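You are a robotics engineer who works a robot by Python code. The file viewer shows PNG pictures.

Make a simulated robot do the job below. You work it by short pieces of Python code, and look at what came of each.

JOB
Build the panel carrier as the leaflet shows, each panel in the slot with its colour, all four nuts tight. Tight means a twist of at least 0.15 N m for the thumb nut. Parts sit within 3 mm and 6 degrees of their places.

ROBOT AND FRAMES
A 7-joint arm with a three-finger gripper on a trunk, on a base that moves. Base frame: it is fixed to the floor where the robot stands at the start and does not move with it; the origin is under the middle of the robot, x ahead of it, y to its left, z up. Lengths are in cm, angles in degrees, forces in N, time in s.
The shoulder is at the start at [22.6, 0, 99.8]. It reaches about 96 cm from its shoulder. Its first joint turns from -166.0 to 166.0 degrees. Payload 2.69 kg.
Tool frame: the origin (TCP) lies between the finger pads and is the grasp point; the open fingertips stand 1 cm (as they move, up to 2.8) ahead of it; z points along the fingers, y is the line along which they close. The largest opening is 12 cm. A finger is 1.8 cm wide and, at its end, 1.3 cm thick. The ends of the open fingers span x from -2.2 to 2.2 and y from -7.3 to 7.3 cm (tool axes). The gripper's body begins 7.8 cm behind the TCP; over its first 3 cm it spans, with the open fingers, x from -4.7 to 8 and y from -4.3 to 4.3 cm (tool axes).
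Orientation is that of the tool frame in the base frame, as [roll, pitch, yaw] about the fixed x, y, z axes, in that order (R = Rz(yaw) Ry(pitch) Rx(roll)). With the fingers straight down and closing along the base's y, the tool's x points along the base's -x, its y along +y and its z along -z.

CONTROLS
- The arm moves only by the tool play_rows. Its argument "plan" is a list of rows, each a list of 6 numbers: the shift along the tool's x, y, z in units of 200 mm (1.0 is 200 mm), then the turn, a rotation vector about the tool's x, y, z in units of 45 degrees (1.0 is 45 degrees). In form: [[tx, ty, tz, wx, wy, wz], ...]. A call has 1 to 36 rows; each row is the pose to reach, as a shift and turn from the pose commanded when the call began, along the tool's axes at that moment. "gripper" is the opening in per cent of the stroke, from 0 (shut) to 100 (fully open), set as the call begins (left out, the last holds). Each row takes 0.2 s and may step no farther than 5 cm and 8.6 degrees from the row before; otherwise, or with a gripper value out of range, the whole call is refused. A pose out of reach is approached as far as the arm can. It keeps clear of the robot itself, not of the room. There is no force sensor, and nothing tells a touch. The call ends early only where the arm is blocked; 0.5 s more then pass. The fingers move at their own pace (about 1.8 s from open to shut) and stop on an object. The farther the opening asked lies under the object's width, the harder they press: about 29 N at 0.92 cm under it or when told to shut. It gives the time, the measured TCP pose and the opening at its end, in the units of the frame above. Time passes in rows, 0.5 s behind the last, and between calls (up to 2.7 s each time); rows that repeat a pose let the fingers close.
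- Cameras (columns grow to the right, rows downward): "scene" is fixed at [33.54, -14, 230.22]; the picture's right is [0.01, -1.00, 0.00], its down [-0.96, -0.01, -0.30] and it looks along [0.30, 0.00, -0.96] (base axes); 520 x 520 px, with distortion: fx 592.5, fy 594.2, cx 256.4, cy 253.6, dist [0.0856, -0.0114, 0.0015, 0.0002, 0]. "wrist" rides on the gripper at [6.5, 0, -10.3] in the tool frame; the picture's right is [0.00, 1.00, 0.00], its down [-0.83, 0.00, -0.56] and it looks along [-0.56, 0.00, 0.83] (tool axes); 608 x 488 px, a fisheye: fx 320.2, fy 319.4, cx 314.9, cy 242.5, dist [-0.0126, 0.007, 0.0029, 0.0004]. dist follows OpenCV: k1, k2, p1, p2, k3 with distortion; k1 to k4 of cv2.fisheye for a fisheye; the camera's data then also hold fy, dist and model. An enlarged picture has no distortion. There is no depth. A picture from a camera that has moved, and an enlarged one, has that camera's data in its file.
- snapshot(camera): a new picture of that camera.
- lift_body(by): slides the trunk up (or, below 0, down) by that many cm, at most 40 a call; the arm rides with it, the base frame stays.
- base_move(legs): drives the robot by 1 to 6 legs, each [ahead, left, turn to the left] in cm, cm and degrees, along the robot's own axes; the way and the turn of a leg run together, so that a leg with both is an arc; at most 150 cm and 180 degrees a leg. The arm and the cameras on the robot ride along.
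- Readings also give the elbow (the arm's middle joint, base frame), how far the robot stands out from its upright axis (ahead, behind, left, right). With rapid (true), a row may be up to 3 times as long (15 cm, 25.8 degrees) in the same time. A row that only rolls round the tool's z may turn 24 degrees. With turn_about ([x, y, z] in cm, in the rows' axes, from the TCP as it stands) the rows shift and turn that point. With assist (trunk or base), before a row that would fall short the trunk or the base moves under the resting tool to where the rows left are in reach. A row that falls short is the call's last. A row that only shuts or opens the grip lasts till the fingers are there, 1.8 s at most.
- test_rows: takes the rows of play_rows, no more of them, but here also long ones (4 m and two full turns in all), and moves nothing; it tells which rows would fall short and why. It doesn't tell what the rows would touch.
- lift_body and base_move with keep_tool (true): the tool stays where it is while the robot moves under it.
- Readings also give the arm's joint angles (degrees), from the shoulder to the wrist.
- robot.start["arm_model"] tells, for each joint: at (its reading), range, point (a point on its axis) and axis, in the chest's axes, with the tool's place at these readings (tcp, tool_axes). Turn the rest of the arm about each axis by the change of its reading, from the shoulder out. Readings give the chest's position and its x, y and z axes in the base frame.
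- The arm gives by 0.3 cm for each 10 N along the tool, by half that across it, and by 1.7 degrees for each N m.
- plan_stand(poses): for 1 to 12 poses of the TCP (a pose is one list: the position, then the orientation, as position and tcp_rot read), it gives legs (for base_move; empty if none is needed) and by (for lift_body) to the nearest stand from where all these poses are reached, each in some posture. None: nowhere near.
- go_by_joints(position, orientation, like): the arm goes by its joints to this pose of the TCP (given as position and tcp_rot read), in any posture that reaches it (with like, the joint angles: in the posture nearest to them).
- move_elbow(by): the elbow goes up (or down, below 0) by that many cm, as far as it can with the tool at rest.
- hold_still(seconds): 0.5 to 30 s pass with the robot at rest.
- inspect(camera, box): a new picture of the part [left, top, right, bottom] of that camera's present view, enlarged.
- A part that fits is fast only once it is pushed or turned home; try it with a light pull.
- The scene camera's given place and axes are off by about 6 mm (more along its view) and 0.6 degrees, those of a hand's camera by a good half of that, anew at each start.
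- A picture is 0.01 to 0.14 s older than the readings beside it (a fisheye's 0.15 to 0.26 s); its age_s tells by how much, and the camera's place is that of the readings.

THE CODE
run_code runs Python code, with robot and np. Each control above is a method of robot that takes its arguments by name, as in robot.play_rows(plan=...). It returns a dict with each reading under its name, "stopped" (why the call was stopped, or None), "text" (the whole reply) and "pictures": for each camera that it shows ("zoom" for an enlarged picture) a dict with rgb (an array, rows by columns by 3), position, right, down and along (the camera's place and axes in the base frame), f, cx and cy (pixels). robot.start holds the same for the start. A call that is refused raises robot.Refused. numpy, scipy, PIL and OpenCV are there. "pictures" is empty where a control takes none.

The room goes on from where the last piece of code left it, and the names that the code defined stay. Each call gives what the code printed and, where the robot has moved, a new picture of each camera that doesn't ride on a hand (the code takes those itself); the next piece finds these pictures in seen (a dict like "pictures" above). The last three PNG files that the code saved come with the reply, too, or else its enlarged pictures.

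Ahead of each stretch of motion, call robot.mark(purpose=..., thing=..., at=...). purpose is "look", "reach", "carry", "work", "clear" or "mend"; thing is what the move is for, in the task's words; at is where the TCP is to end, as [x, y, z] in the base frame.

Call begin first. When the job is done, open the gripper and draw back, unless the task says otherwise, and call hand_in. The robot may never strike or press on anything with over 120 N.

Request:
begin()

```text
The code runs in /workdir/runs/start0.
time: 0.0
position: [54.81, -10.58, 110.15]
tcp_rot: [179.9, 0.0, 179.9]
finger_gap: 12.0
joint angles: [-44.4, 113.8, 50.6, 108.2, 51.4, 115.2, 98.6]
elbow: [47.28, 20.44, 116.19]
trunk travel left (down, up): [-57.5, 3.8]
robot x, y, heading: [-0.55, 0.02, 0.3]
stands out: [59.6, 30.6, 30.6, 30.6]
chest position: [12.55, -0.04, 99.73]
chest axes: [[1.0, 0.0, 0.0], [0.0, 1.0, 0.0], [0.0, 0.0, 1.0]]
at 0 s; pictures: scene
```

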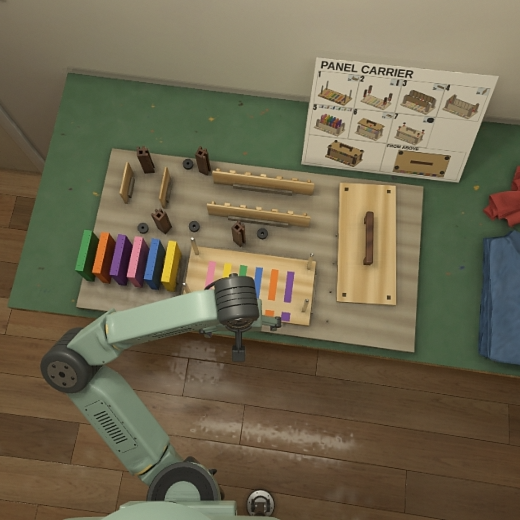

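```python
from PIL import Image
print(robot.start.keys())
for k,v in robot.start.items():
    if k!='pictures': print(k, v)
def save(p,name):
    Image.fromarray(np.asarray(p['rgb']).astype(np.uint8)).save(name)
r=robot.inspect(camera='scene',box=[300,50,500,190])
z=r['pictures']['zoom']; print({k:v for k,v in z.items() if k!='rgb'}, z['rgb'].shape)
save(z,'a.png')
r=robot.inspect(camera='scene',box=[65,130,255,320])
save(r['pictures']['zoom'],'b.png')
r=robot.snapshot(camera='wrist')
save(r['pictures']['wrist'],'c.png')
print({k:v for k,v in r['pictures']['wrist'].items() if k!='rgb'})
```

```text
dict_keys(['stopped', 'text', 'time', 'position', 'tcp_rot', 'finger_gap', 'joint angles', 'elbow', 'trunk travel left (down, up)', 'robot x, y, heading', 'stands out', 'chest position', 'chest axes', 'pictures', 'arm_model'])
stopped None
text time: 0.0
position: [54.81, -10.58, 110.15]
tcp_rot: [179.9, 0.0, 179.9]
finger_gap: 12.0
joint angles: [-44.4, 113.8, 50.6, 108.2, 51.4, 115.2, 98.6]
elbow: [47.28, 20.44, 116.19]
trunk travel left (down, up): [-57.5, 3.8]
robot x, y, heading: [-0.55, 0.02, 0.3]
stands out: [59.6, 30.6, 30.6, 30.6]
chest position: [12.55, -0.04, 99.73]
chest axes: [[1.0, 0.0, 0.0], [0.0, 1.0, 0.0], [0.0, 0.0, 1.0]]
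time 0.0
position [54.81, -10.58, 110.15]
tcp_rot [179.9, 0.0, 179.9]
finger_gap 12.0
joint angles [-44.4, 113.8, 50.6, 108.2, 51.4, 115.2, 98.6]
elbow [47.28, 20.44, 116.19]
trunk travel left (down, up) [-57.5, 3.8]
robot x, y, heading [-0.55, 0.02, 0.3]
stands out [59.6, 30.6, 30.6, 30.6]
chest position [12.55, -0.04, 99.73]
chest axes [[1.0, 0.0, 0.0], [0.0, 1.0, 0.0], [0.0, 0.0, 1.0]]
arm_model {'at': [-44.38, 113.75, 50.61, 108.22, 51.43, 115.16, 98.64], 'range': [[-164.0, 164.0], [-66.0, 124.0], [-147.0, 147.0], [2.0, 147.0], [-164.0, 164.0], [-115.0, 115.0], [-172.0, 172.0]], 'point': [[10.0, 0.0, 10.0], [10.0, 0.0, 0.0], [17.06, 6.91, 4.35], [34.81, 20.47, 16.55], [38.96, 11.5, 23.44], [42.27, -10.4, 33.87], [42.28, -10.4, 26.87]], 'axis': [[0.0, 0.0, -1.0], [0.6995, -0.7147, 0.0], [0.6541, 0.6402, 0.4028], [0.6663, -0.2358, -0.7074], [0.1354, -0.8946, 0.4257], [0.9887, 0.1497, 0.0001], [0.0002, -0.0006, -1.0]], 'slides': [False, False, False, False, False, False, False], 'tcp': [42.28, -10.41, 10.33], 'tool_axes': [[-1.0, 0.0005, -0.0002], [0.0005, 1.0, -0.0006], [0.0002, -0.0006, -1.0]]}
{'position': array([ 33.54, -14.  , 230.22]), 'right': array([ 0.0138, -0.9999,  0.    ]), 'down': array([-0.9552, -0.0132, -0.2955]), 'along': array([ 0.2955,  0.0041, -0.9553]), 'f': 1564.5, 'cx': -114.1, 'cy': 608.4, 'age_s': 0.105} (520, 520, 3)
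{'position': array([ 48.44, -10.45, 120.55]), 'right': array([-0.0029,  1.    , -0.0013]), 'down': array([0.8306, 0.0032, 0.5569]), 'along': array([ 5.569e-01,  7.000e-04, -8.306e-01]), 'f': 320.2, 'cx': 314.9, 'cy': 242.5, 'fy': 319.4, 'dist': array([-0.0126,  0.007 ,  0.0029,  0.0004]), 'model': 'fisheye', 'age_s': 0.202}
at 0 s; pictures: a.png, b.png, c.png
```

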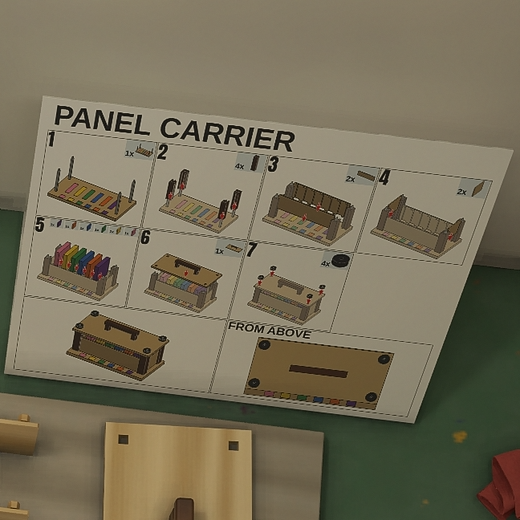

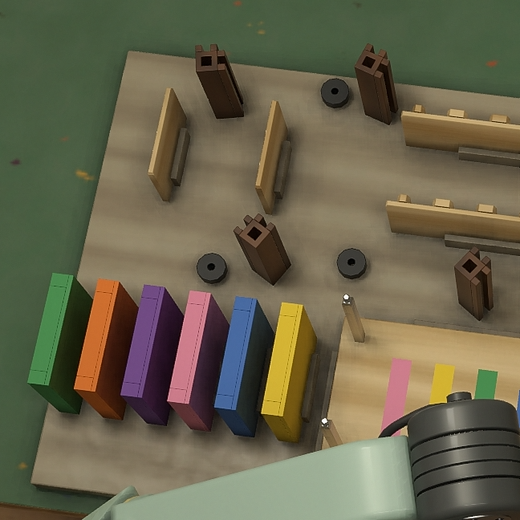

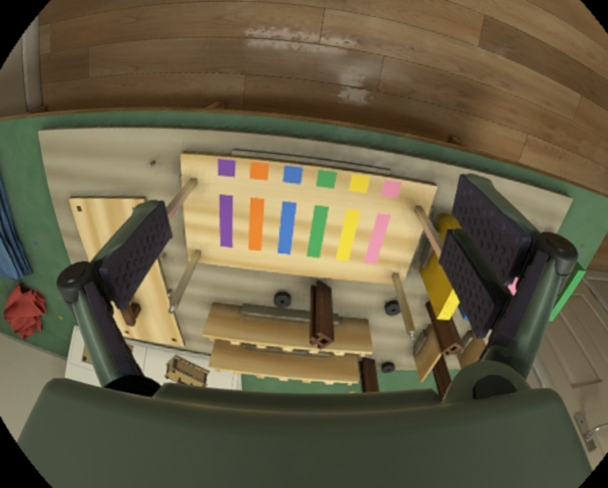

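```python
def zoom(cam,box,name=None,scale=1):
    r=robot.inspect(camera=cam,box=box); z=r['pictures']['zoom']
    if name:
        im=Image.fromarray(np.asarray(z['rgb']).astype(np.uint8))
        if scale!=1: im=im.resize((int(im.width*scale),int(im.height*scale)),Image.LANCZOS)
        im.save(name)
    return z
zoom('scene',[312,66,402,156],'a.png',2)
zoom('scene',[400,76,490,166],'b.png',2)
zoom('scene',[312,108,402,198],'c.png',2)
```

```text
at 0 s; pictures: a.png, b.png, c.png
```

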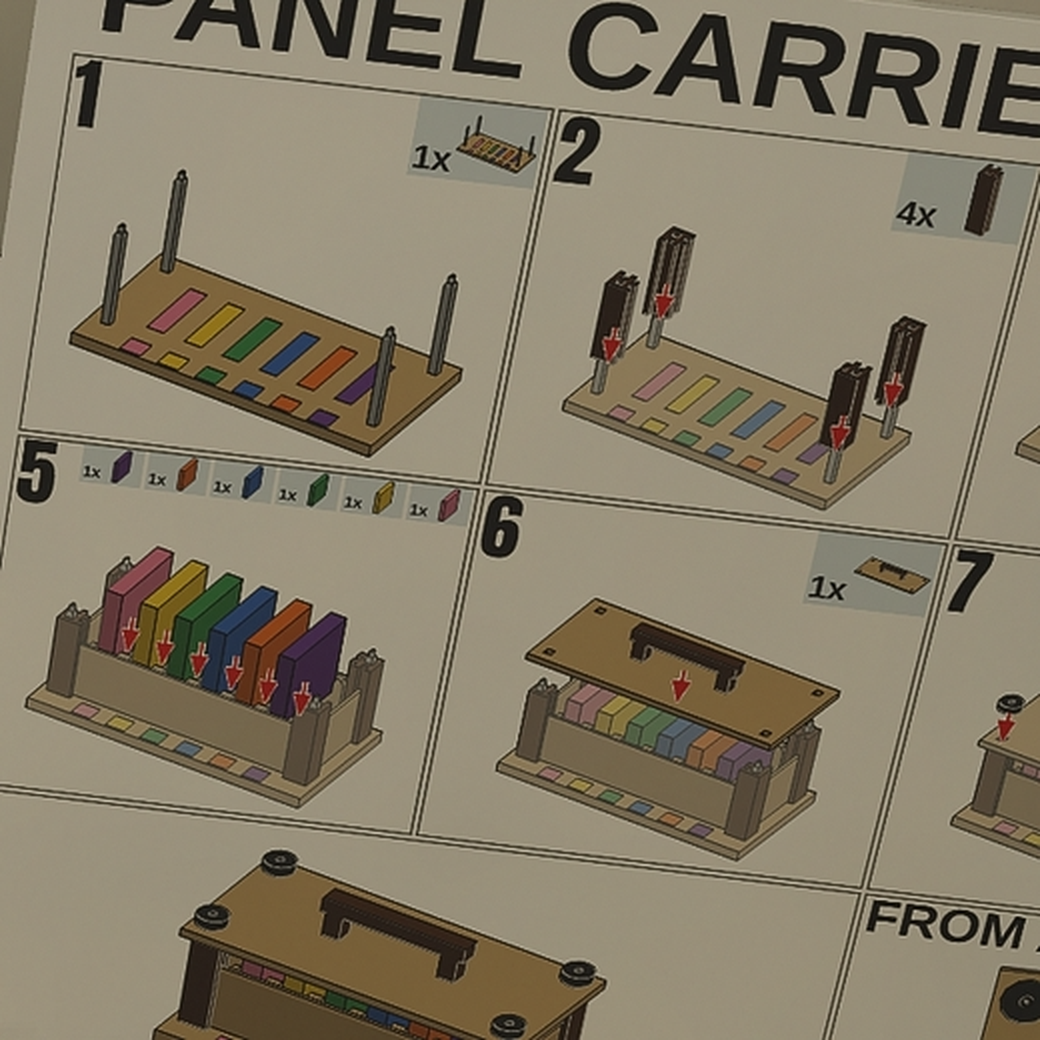

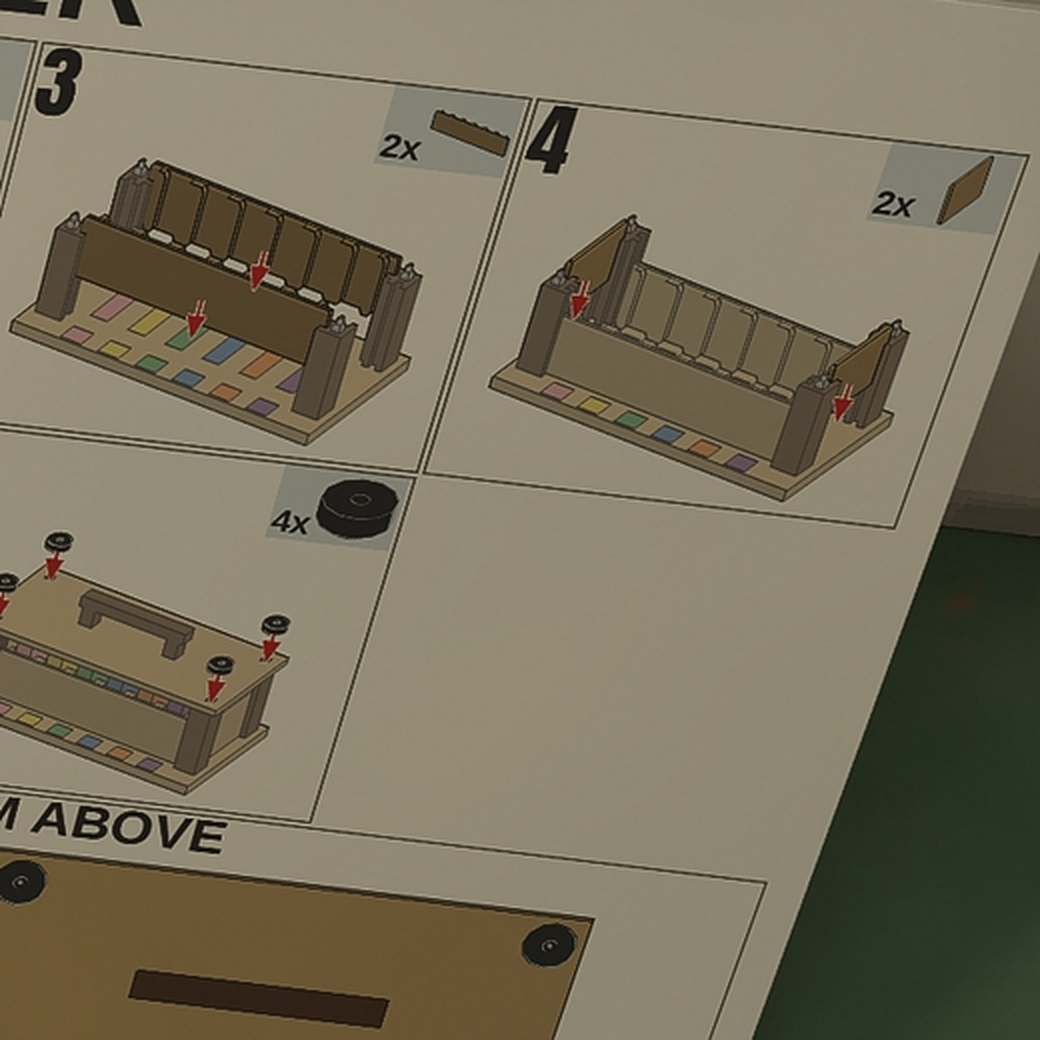

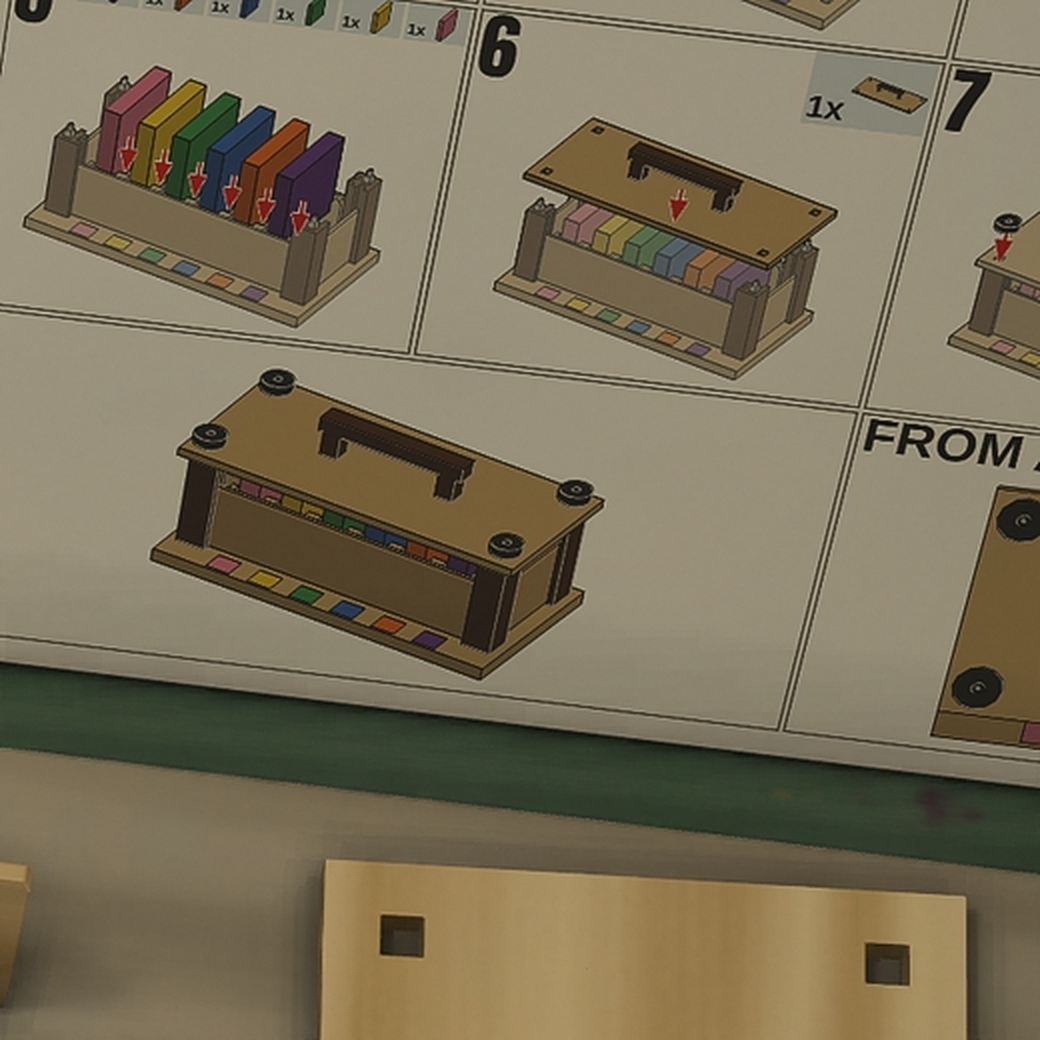

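```python
zoom('scene',[125,135,215,225],'a.png',2)
zoom('scene',[135,190,225,280],'b.png',2)
zoom('scene',[200,155,325,280],'c.png',2)
```

```text
at 0 s; pictures: a.png, b.png, c.png
```

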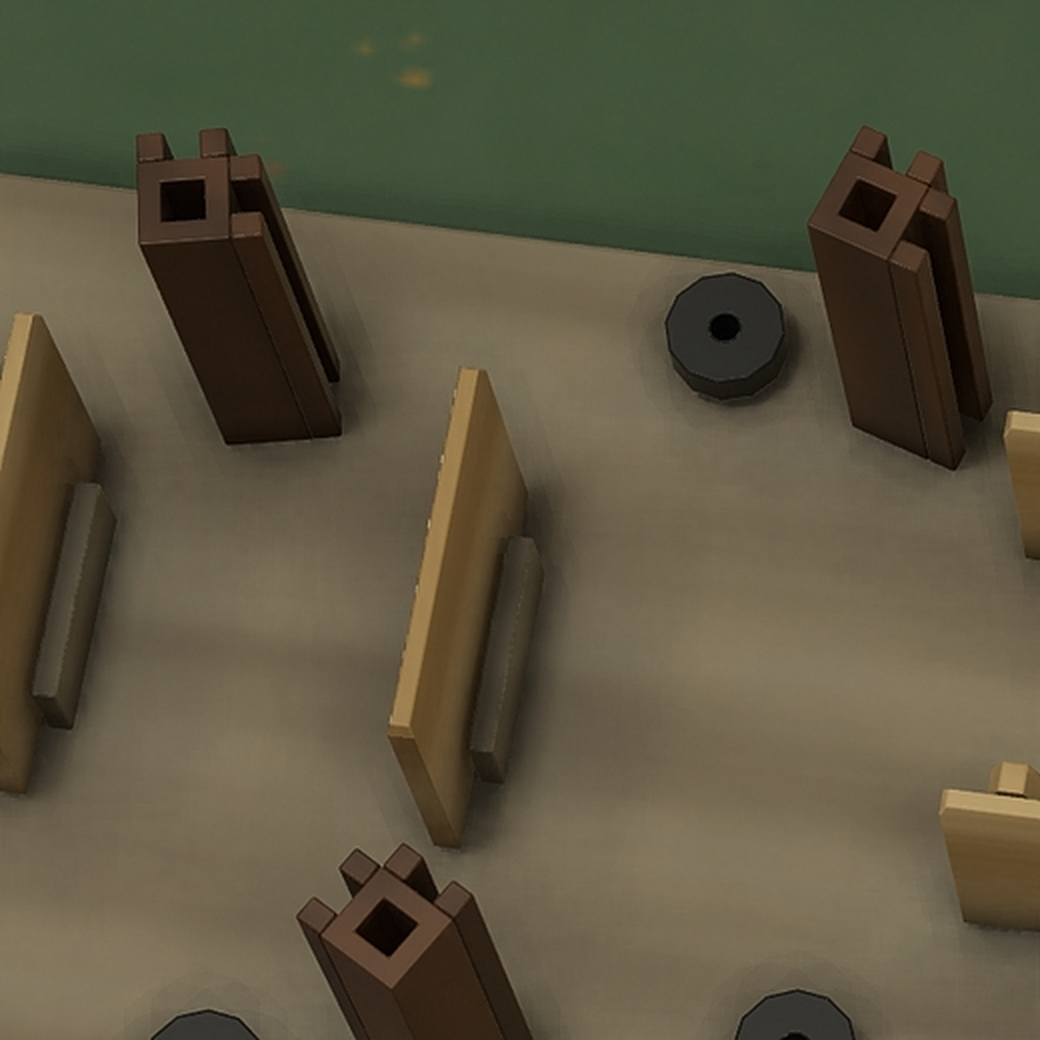

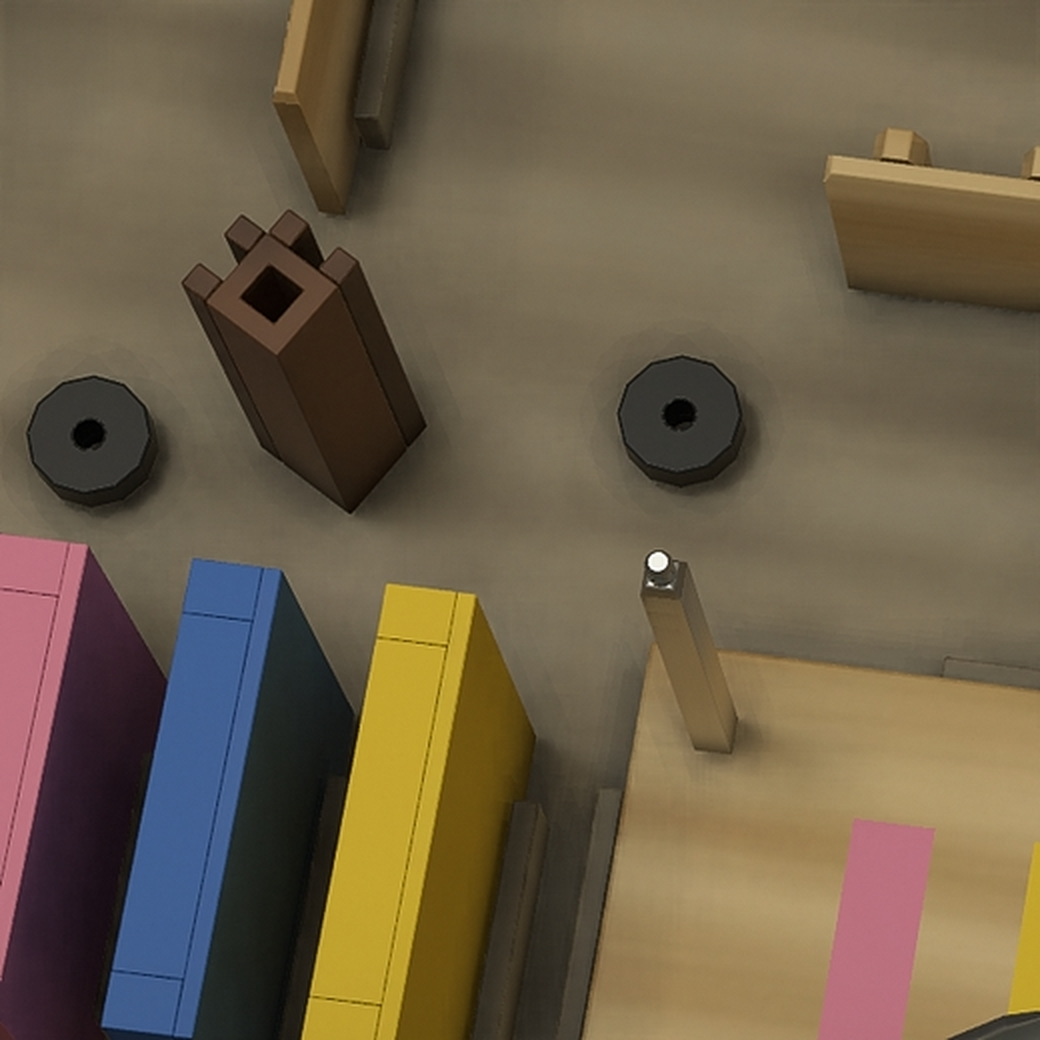

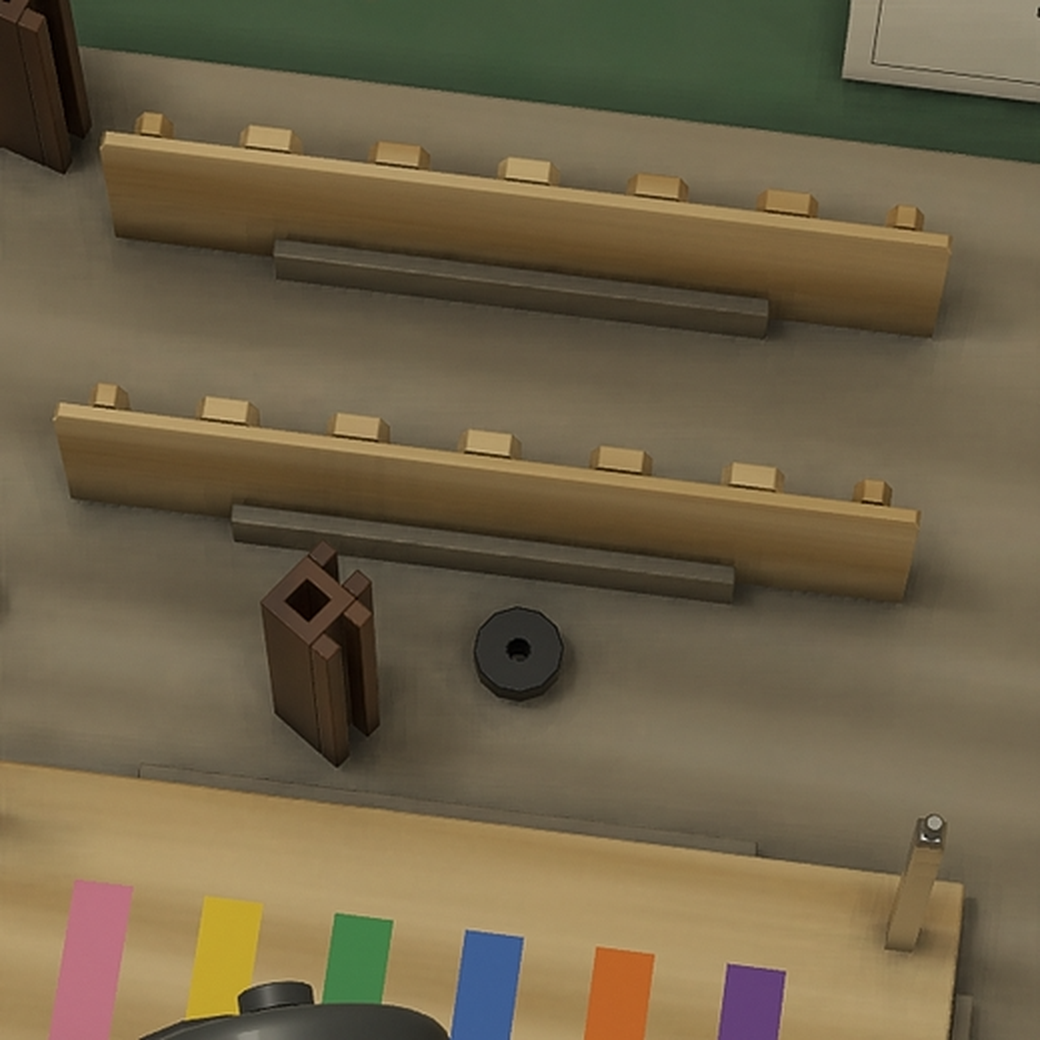

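```python
zoom('scene',[355,80,400,125],'a.png',2)
zoom('scene',[398,80,443,125],'b.png',2)
zoom('scene',[175,200,335,360],'c.png',2)
```

```text
at 0 s; pictures: a.png, b.png, c.png
```

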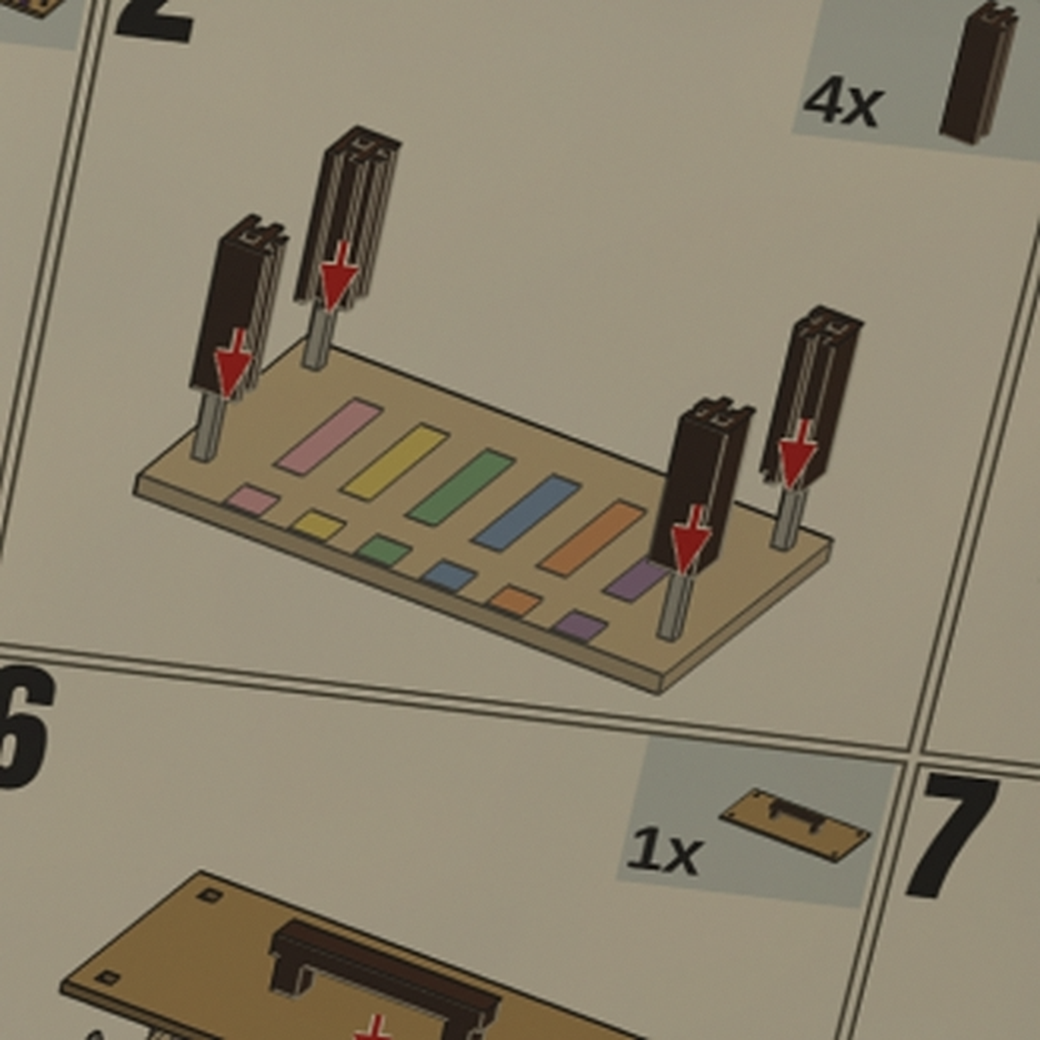

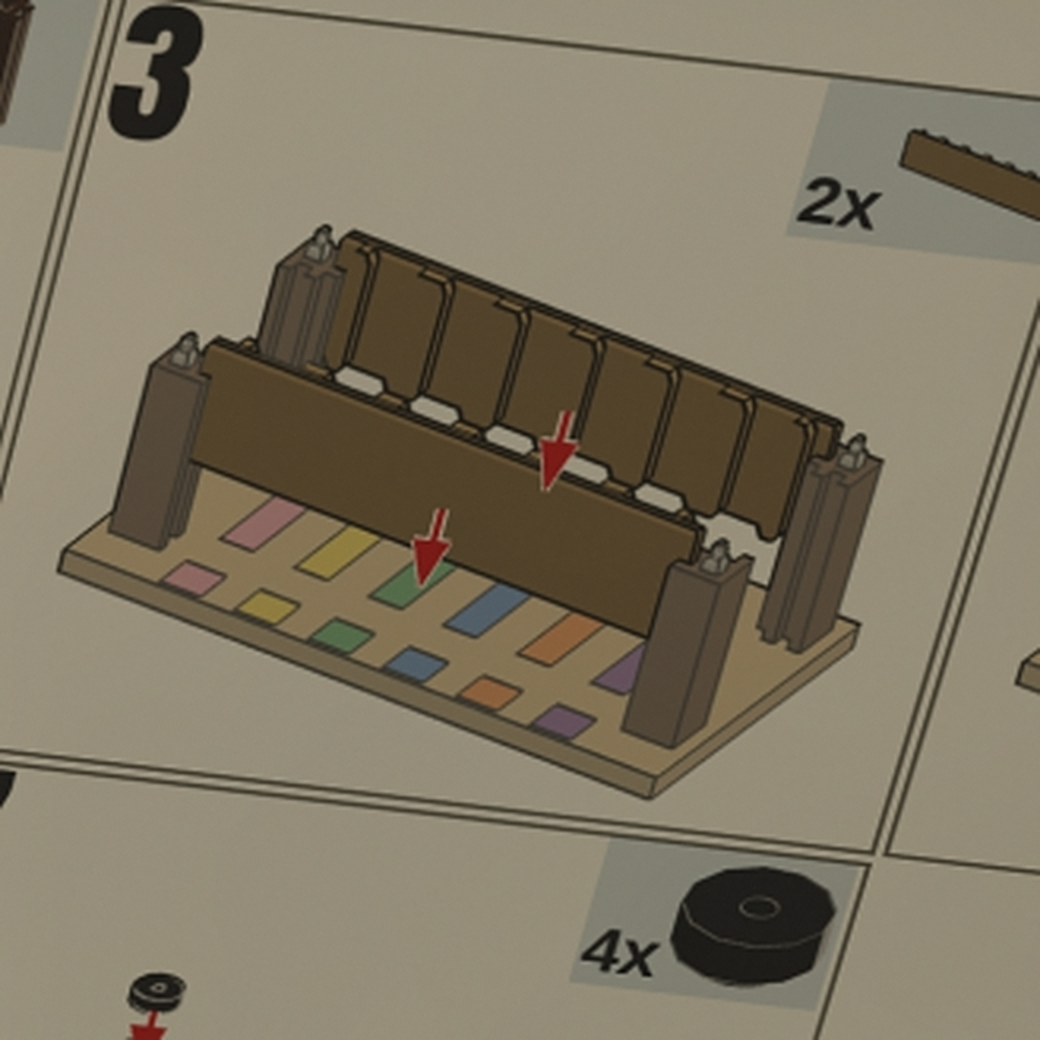

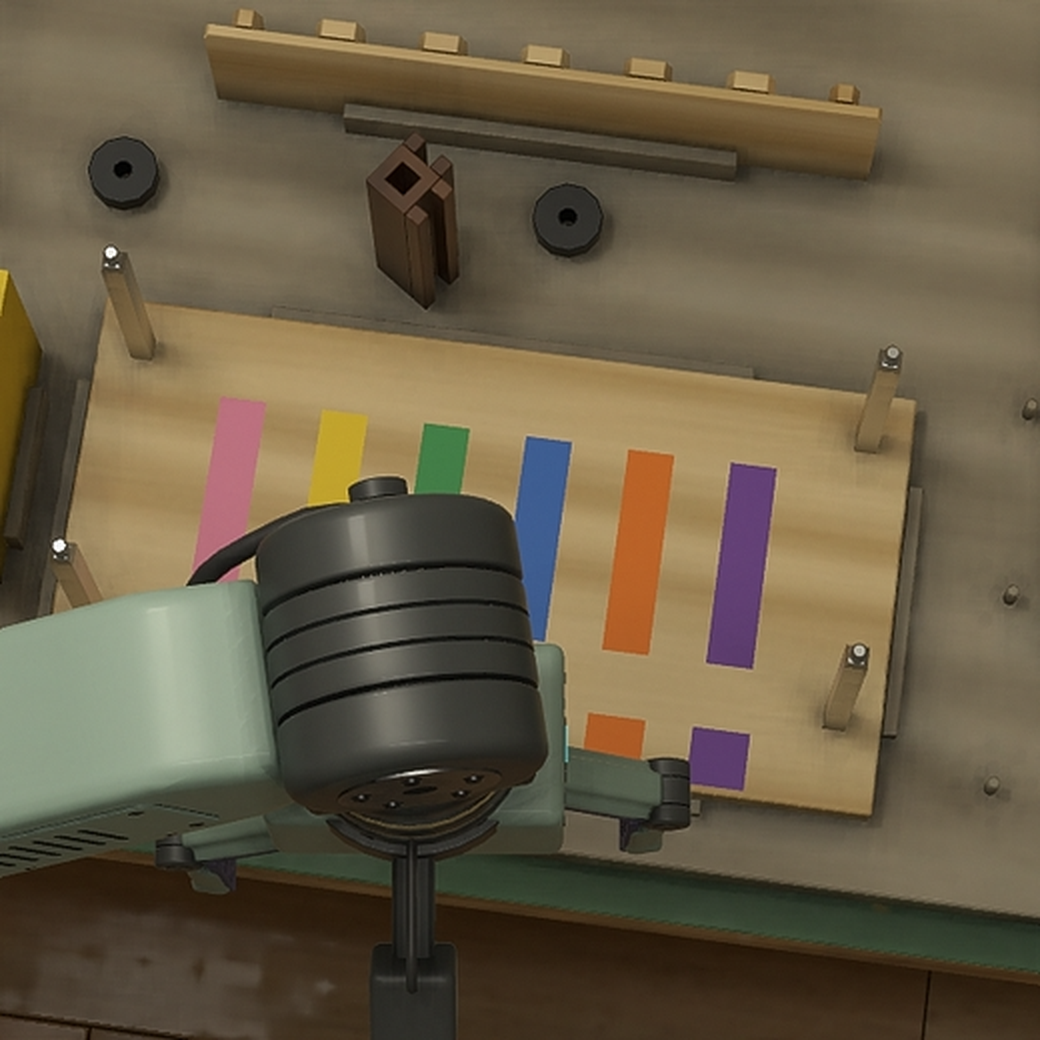

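```python
zoom('scene',[300,175,440,355],'a.png',2)
zoom('wrist',[160,130,460,400],'b.png',2)
zoom('scene',[65,210,200,320],'c.png',2)
```

```text
at 0 s; pictures: a.png, b.png, c.png
```

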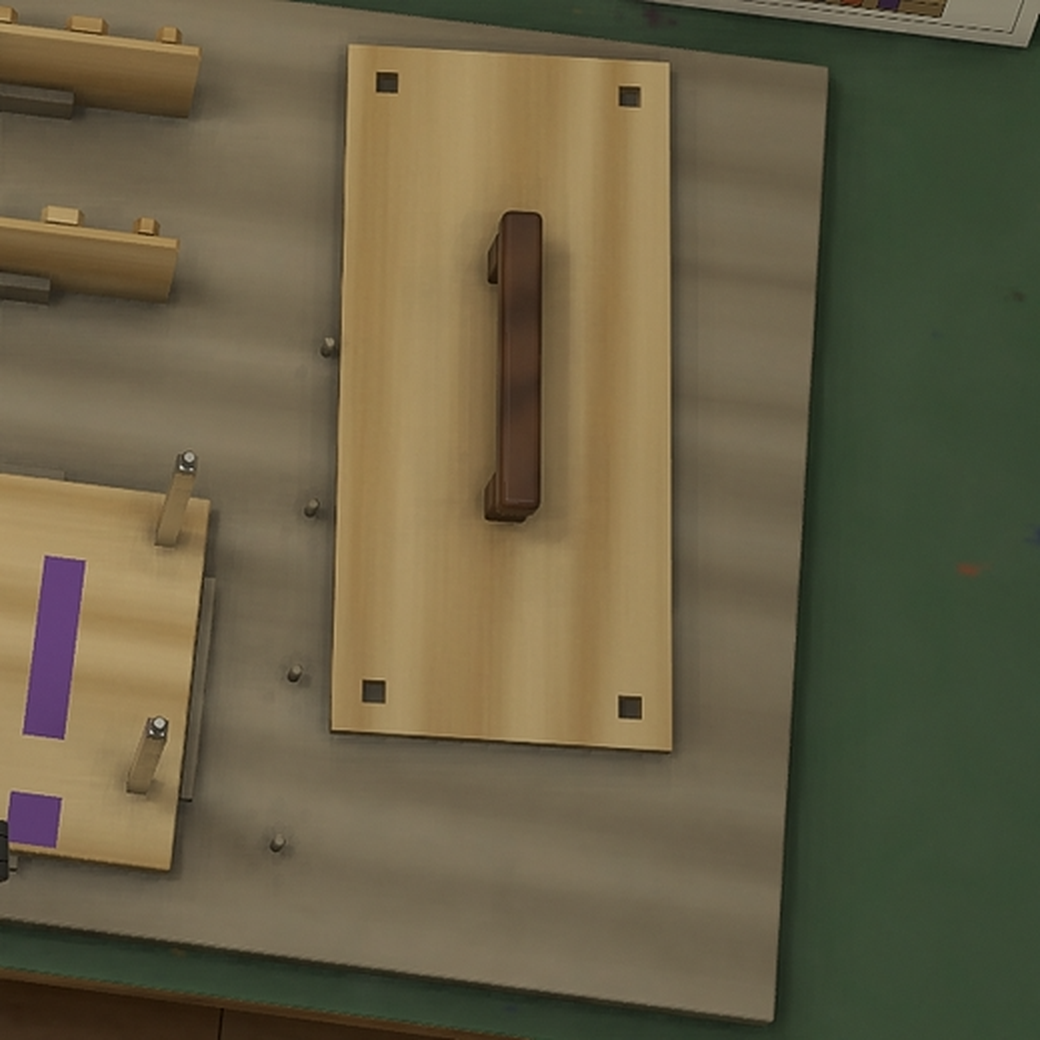

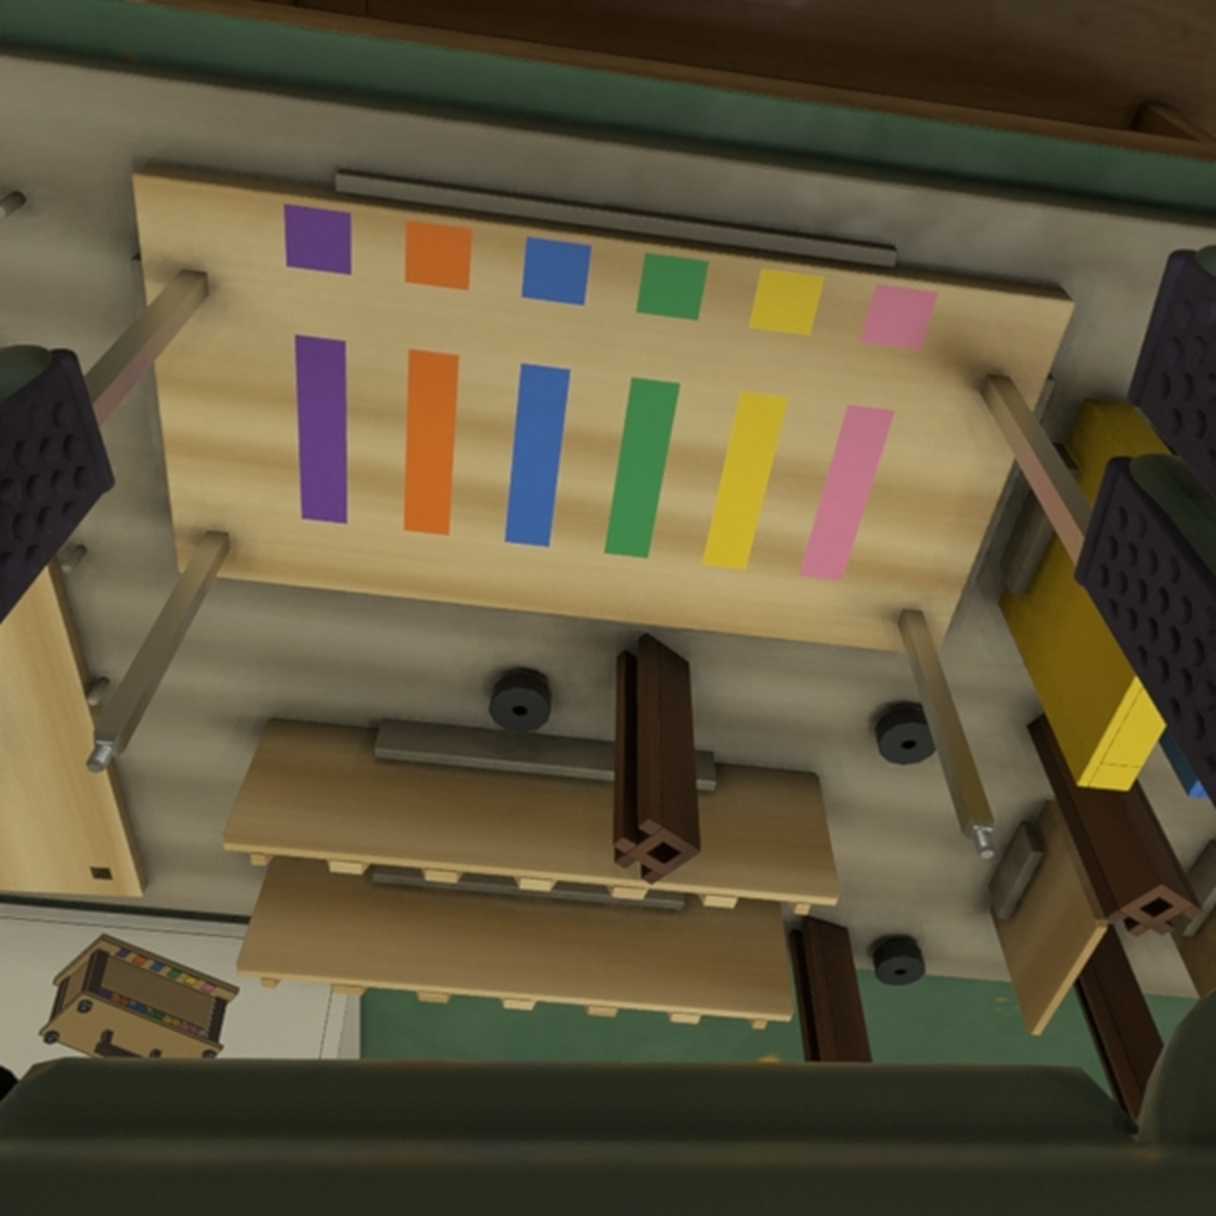

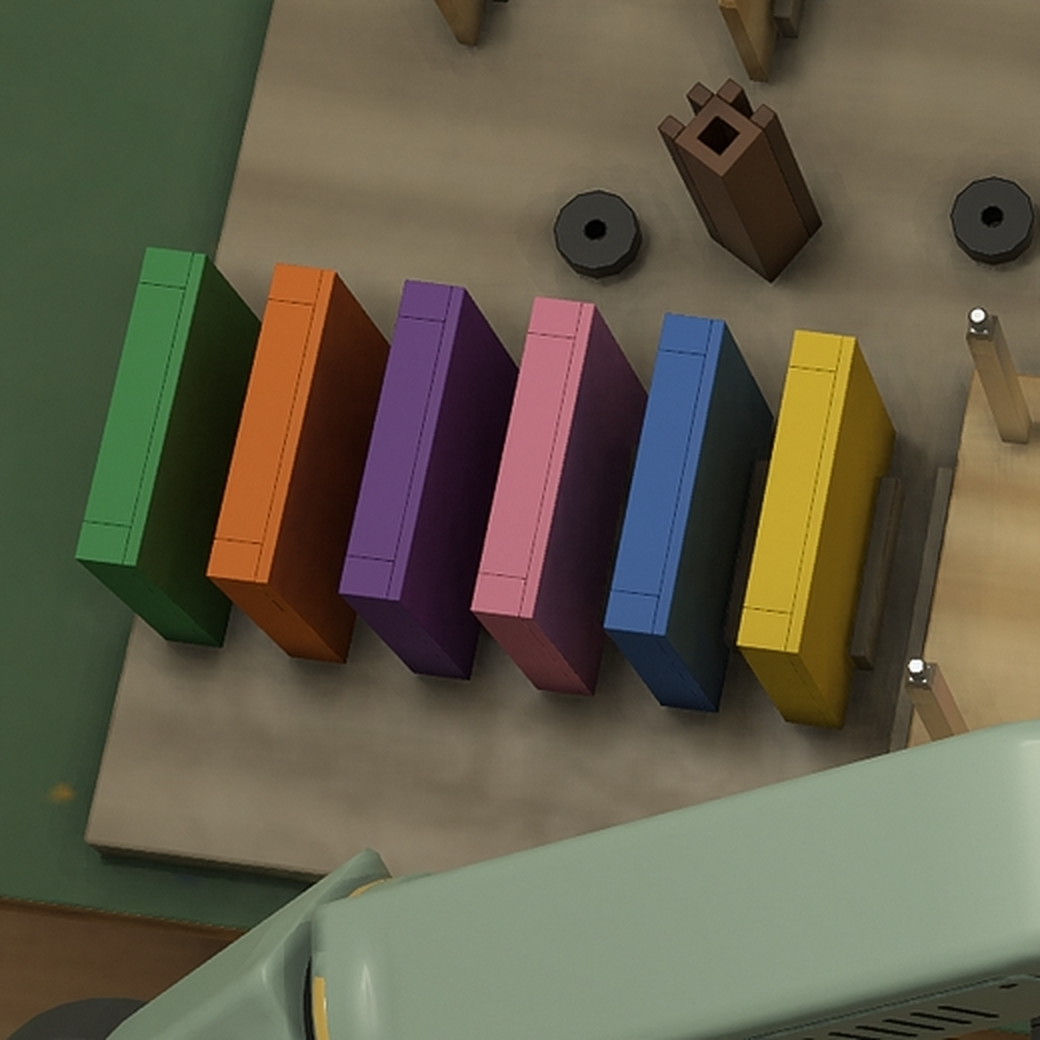

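```python
import cv2, pickle, time
from scipy.spatial.transform import Rotation as Rot
from scipy.optimize import least_squares
from scipy import ndimage as ndi
np.set_printoptions(precision=3,suppress=True,linewidth=160)
r=robot.inspect(camera='wrist',box=[160,130,460,400]); z=r['pictures']['zoom']
print({k:v for k,v in z.items() if k!='rgb'}, z['rgb'].shape); print(r.keys()); print(r['text'])
r=robot.inspect(camera='wrist',box=[200,150,300,250]); z=r['pictures']['zoom']
print({k:v for k,v in z.items() if k!='rgb'}, z['rgb'].shape); save(z,'a.png')
r=robot.inspect(camera='scene',box=[200,150,287,237]); z=r['pictures']['zoom']
print({k:v for k,v in z.items() if k!='rgb'}, z['rgb'].shape)
r=robot.snapshot(camera='wrist'); print(r['text']); 
print({k:v for k,v in robot.start['pictures']['scene'].items() if k!='rgb'})
import os; print(os.getcwd(), os.cpu_count())
```

```text
{'position': array([ 48.44, -10.45, 120.55]), 'right': array([-0.003,  1.   , -0.001]), 'down': array([0.831, 0.003, 0.557]), 'along': array([ 0.557,  0.001, -0.831]), 'f': 542.4, 'cx': 315.6, 'cy': 252.2, 'age_s': 0.202} (608, 608, 3)
dict_keys(['stopped', 'text', '1.69 times; it has an f, cx and cy of its own', 'pictures'])
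1.69 times; it has an f, cx and cy of its own
{'position': array([ 48.44, -10.45, 120.55]), 'right': array([-0.003,  1.   , -0.001]), 'down': array([0.831, 0.003, 0.557]), 'along': array([ 0.557,  0.001, -0.831]), 'f': 1781.2, 'cx': 690.6, 'cy': 560.4, 'age_s': 0.202} (608, 608, 3)
{'position': array([ 33.54, -14.  , 230.22]), 'right': array([ 0.014, -1.   ,  0.   ]), 'down': array([-0.955, -0.013, -0.295]), 'along': array([ 0.295,  0.004, -0.955]), 'f': 3543.9, 'cx': 336.9, 'cy': 617.7, 'age_s': 0.105} (520, 520, 3)
taken
{'position': array([ 33.54, -14.  , 230.22]), 'right': array([ 0.014, -1.   ,  0.   ]), 'down': array([-0.955, -0.013, -0.295]), 'along': array([ 0.295,  0.004, -0.955]), 'f': 592.5, 'cx': 256.4, 'cy': 253.6, 'fy': 594.2, 'dist': array([ 0.086, -0.011,  0.002,  0.   ,  0.   ]), 'model': 'radial', 'age_s': 0.105}
/workdir/runs/start0 2
at 0 s; pictures: a.png
```

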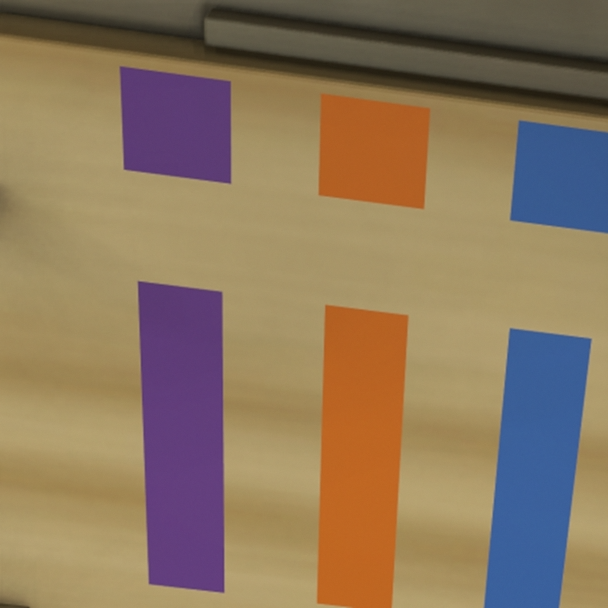

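```python
class View: pass
VIEWS={}
def fish_px(p,xn,yn):
    r=np.hypot(xn,yn); th=np.arctan(r); k=p['dist']
    td=th*(1+k[0]*th**2+k[1]*th**4+k[2]*th**6+k[3]*th**8)
    s=np.where(r>1e-9,td/np.maximum(r,1e-9),1)
    return p['f']*xn*s+p['cx'], p['fy']*yn*s+p['cy']
def mosaic(cam,name,box=None,tile=None,F=None):
    t0=time.time()
    base=robot.snapshot(camera=cam)['pictures'][cam]
    if cam=='scene':
        box=box or [55,125,445,365]; tile=tile or 86; F=F or 3550.
    else:
        box=box or [95,40,535,400]; tile=tile or 120; F=F or 1500.
    nx=max(1,int(np.ceil((box[2]-box[0]-tile)/(tile*0.86)))+1); ny=max(1,int(np.ceil((box[3]-box[1]-tile)/(tile*0.86)))+1)
    tiles=[]
    for y in np.linspace(box[1],box[3]-tile,ny):
        for x in np.linspace(box[0],box[2]-tile,nx):
            tiles.append(robot.inspect(camera=cam,box=[int(x),int(y),int(x)+tile,int(y)+tile])['pictures']['zoom'])
    ex=[]
    for z in tiles:
        h,w=z['rgb'].shape[:2]
        ex.append([(0-z['cx'])/z['f'],(0-z['cy'])/z['f'],(w-z['cx'])/z['f'],(h-z['cy'])/z['f']])
    ex=np.array(ex); lo=np.maximum(ex[:,:2].min(0),-1.05); hi=np.minimum(ex[:,2:].max(0),1.05)
    W,H=np.ceil((hi-lo)*F).astype(int); cx,cy=-lo*F
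    out=np.zeros((H,W,3),np.uint8); best=np.full((H,W),-1e9,np.float32)
    for z in sorted(tiles,key=lambda z:z['f']):
        s=F/z['f']; h,w=z['rgb'].shape[:2]
        M=np.array([[s,0,cx-s*z['cx']],[0,s,cy-s*z['cy']]])
        x0=int(max(0,np.floor(M[0,2])));y0=int(max(0,np.floor(M[1,2])));x1=int(min(W,np.ceil(M[0,2]+s*w)));y1=int(min(H,np.ceil(M[1,2]+s*h)))
        if x1<=x0 or y1<=y0: continue
        M2=M.copy(); M2[0,2]-=x0; M2[1,2]-=y0
        im=cv2.warpAffine(np.asarray(z['rgb']).astype(np.uint8),M2,(x1-x0,y1-y0),flags=cv2.INTER_CUBIC,borderMode=cv2.BORDER_REPLICATE)
        xx=(np.arange(x0,x1)-M[0,2])/s; yy=(np.arange(y0,y1)-M[1,2])/s
        sc=np.minimum(np.minimum(xx,w-1-xx)[None,:],np.minimum(yy,h-1-yy)[:,None]).astype(np.float32)
        m=(sc>best[y0:y1,x0:x1])&(sc>=0)
        out[y0:y1,x0:x1][m]=im[m]; best[y0:y1,x0:x1][m]=sc[m]
    v=View(); v.cam=cam; v.name=name; v.rgb=out; v.f=F; v.cx=cx; v.cy=cy; v.raw=np.asarray(base['rgb']).astype(np.uint8); v.base={k:x for k,x in base.items() if k!='rgb'}
    v.p0=np.array(base['position'],float); v.R0=Rot.from_matrix(np.array([base['right'],base['down'],base['along']]).T).as_matrix()
    v.p=v.p0.copy(); v.R=v.R0.copy(); v.last=dict(LAST); v.cmd=(CMD[0].copy(),CMD[1].copy())
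    VIEWS[name]=v
    print(name,out.shape,len(tiles),'tiles',round(time.time()-t0,1),'s')
    return v
LAST={k:v for k,v in robot.start.items() if k not in('pictures','text','arm_model')}
def Rrpy(a): return Rot.from_euler('xyz',a,degrees=True).as_matrix()
CMD=[np.array(LAST['position'],float),Rrpy(LAST['tcp_rot'])]
S0=mosaic('scene','S0'); W0=mosaic('wrist','W0')
def show(v,name,box=None,size=1040,grid=None,draw=None,gamma=1.0):
    H,W=v.rgb.shape[:2]
    if box is None: box=[0,0,W,H]
    box=[int(round(b)) for b in box]
    s=size/max(box[2]-box[0],box[3]-box[1])
    M=np.array([[s,0,-s*box[0]],[0,s,-s*box[1]]],float)
    src=v.rgb if s>=0.7 else cv2.GaussianBlur(v.rgb,(0,0),0.4/s)
    im=cv2.warpAffine(src,M,(int((box[2]-box[0])*s),int((box[3]-box[1])*s)),flags=cv2.INTER_CUBIC)
    if gamma!=1: im=(255*(im/255.)**gamma).astype(np.uint8)
    im=np.ascontiguousarray(im)
    if grid:
        for x in range((box[0]//grid+1)*grid,box[2],grid):
            X=int(round((x-box[0])*s)); cv2.line(im,(X,0),(X,8),(255,255,0),1); cv2.putText(im,str(x),(X+2,18),0,0.4,(255,255,0),1,cv2.LINE_AA)
            for y in range((box[1]//grid+1)*grid,box[3],grid):
                cv2.drawMarker(im,(X,int(round((y-box[1])*s))),(0,255,255),cv2.MARKER_CROSS,5,1)
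        for y in range((box[1]//grid+1)*grid,box[3],grid):
            Y=int(round((y-box[1])*s)); cv2.line(im,(0,Y),(8,Y),(255,255,0),1); cv2.putText(im,str(y),(10,Y+4),0,0.4,(255,255,0),1,cv2.LINE_AA)
    if draw is not None:
        for k,segs in enumerate(draw):
            col=[(0,255,0),(255,0,255),(0,255,255),(255,255,0),(255,60,60)][k%5]
            for a,b in segs:
                pa,pb=proj(v,np.array([a,b]))
                pa=(pa-box[:2])*s; pb=(pb-box[:2])*s
                if max(abs(pa).max(),abs(pb).max())<2e4: cv2.line(im,tuple((pa*16).astype(int)),tuple((pb*16).astype(int)),col,1,cv2.LINE_AA,4)
    if name: Image.fromarray(im).save(name)
    return im
def proj(v,X,p=None,R=None):
    p=v.p if p is None else p; R=v.R if R is None else R
    c=(np.asarray(X,float)-p)@R
    return np.stack([v.f*c[...,0]/c[...,2]+v.cx,v.f*c[...,1]/c[...,2]+v.cy],-1)
def ray(v,uv):
    uv=np.asarray(uv,float); d=np.stack([(uv[...,0]-v.cx)/v.f,(uv[...,1]-v.cy)/v.f,np.ones(uv.shape[:-1])],-1)@v.R.T
    return d/np.linalg.norm(d,axis=-1,keepdims=True)
def onz(v,uv,z):
    d=ray(v,uv); return v.p+d*((z-v.p[2])/d[...,2])[...,None]
def tri(obs):
    A=np.zeros((3,3));b=np.zeros(3)
    for v,uv in obs:
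        d=ray(v,uv); P=np.eye(3)-np.outer(d,d); A+=P; b+=P@v.p
    X=np.linalg.solve(A,b); return X,[np.round(proj(v,X)-uv,1) for v,uv in obs]
show(S0,'a.png',size=1400,grid=200); show(W0,'b.png',size=1400,grid=200)
```

```text
S0 (1432, 2321, 3) 24 tiles 28.3 s
W0 (2441, 3008, 3) 20 tiles 41.4 s
at 0 s; pictures: a.png, b.png
```

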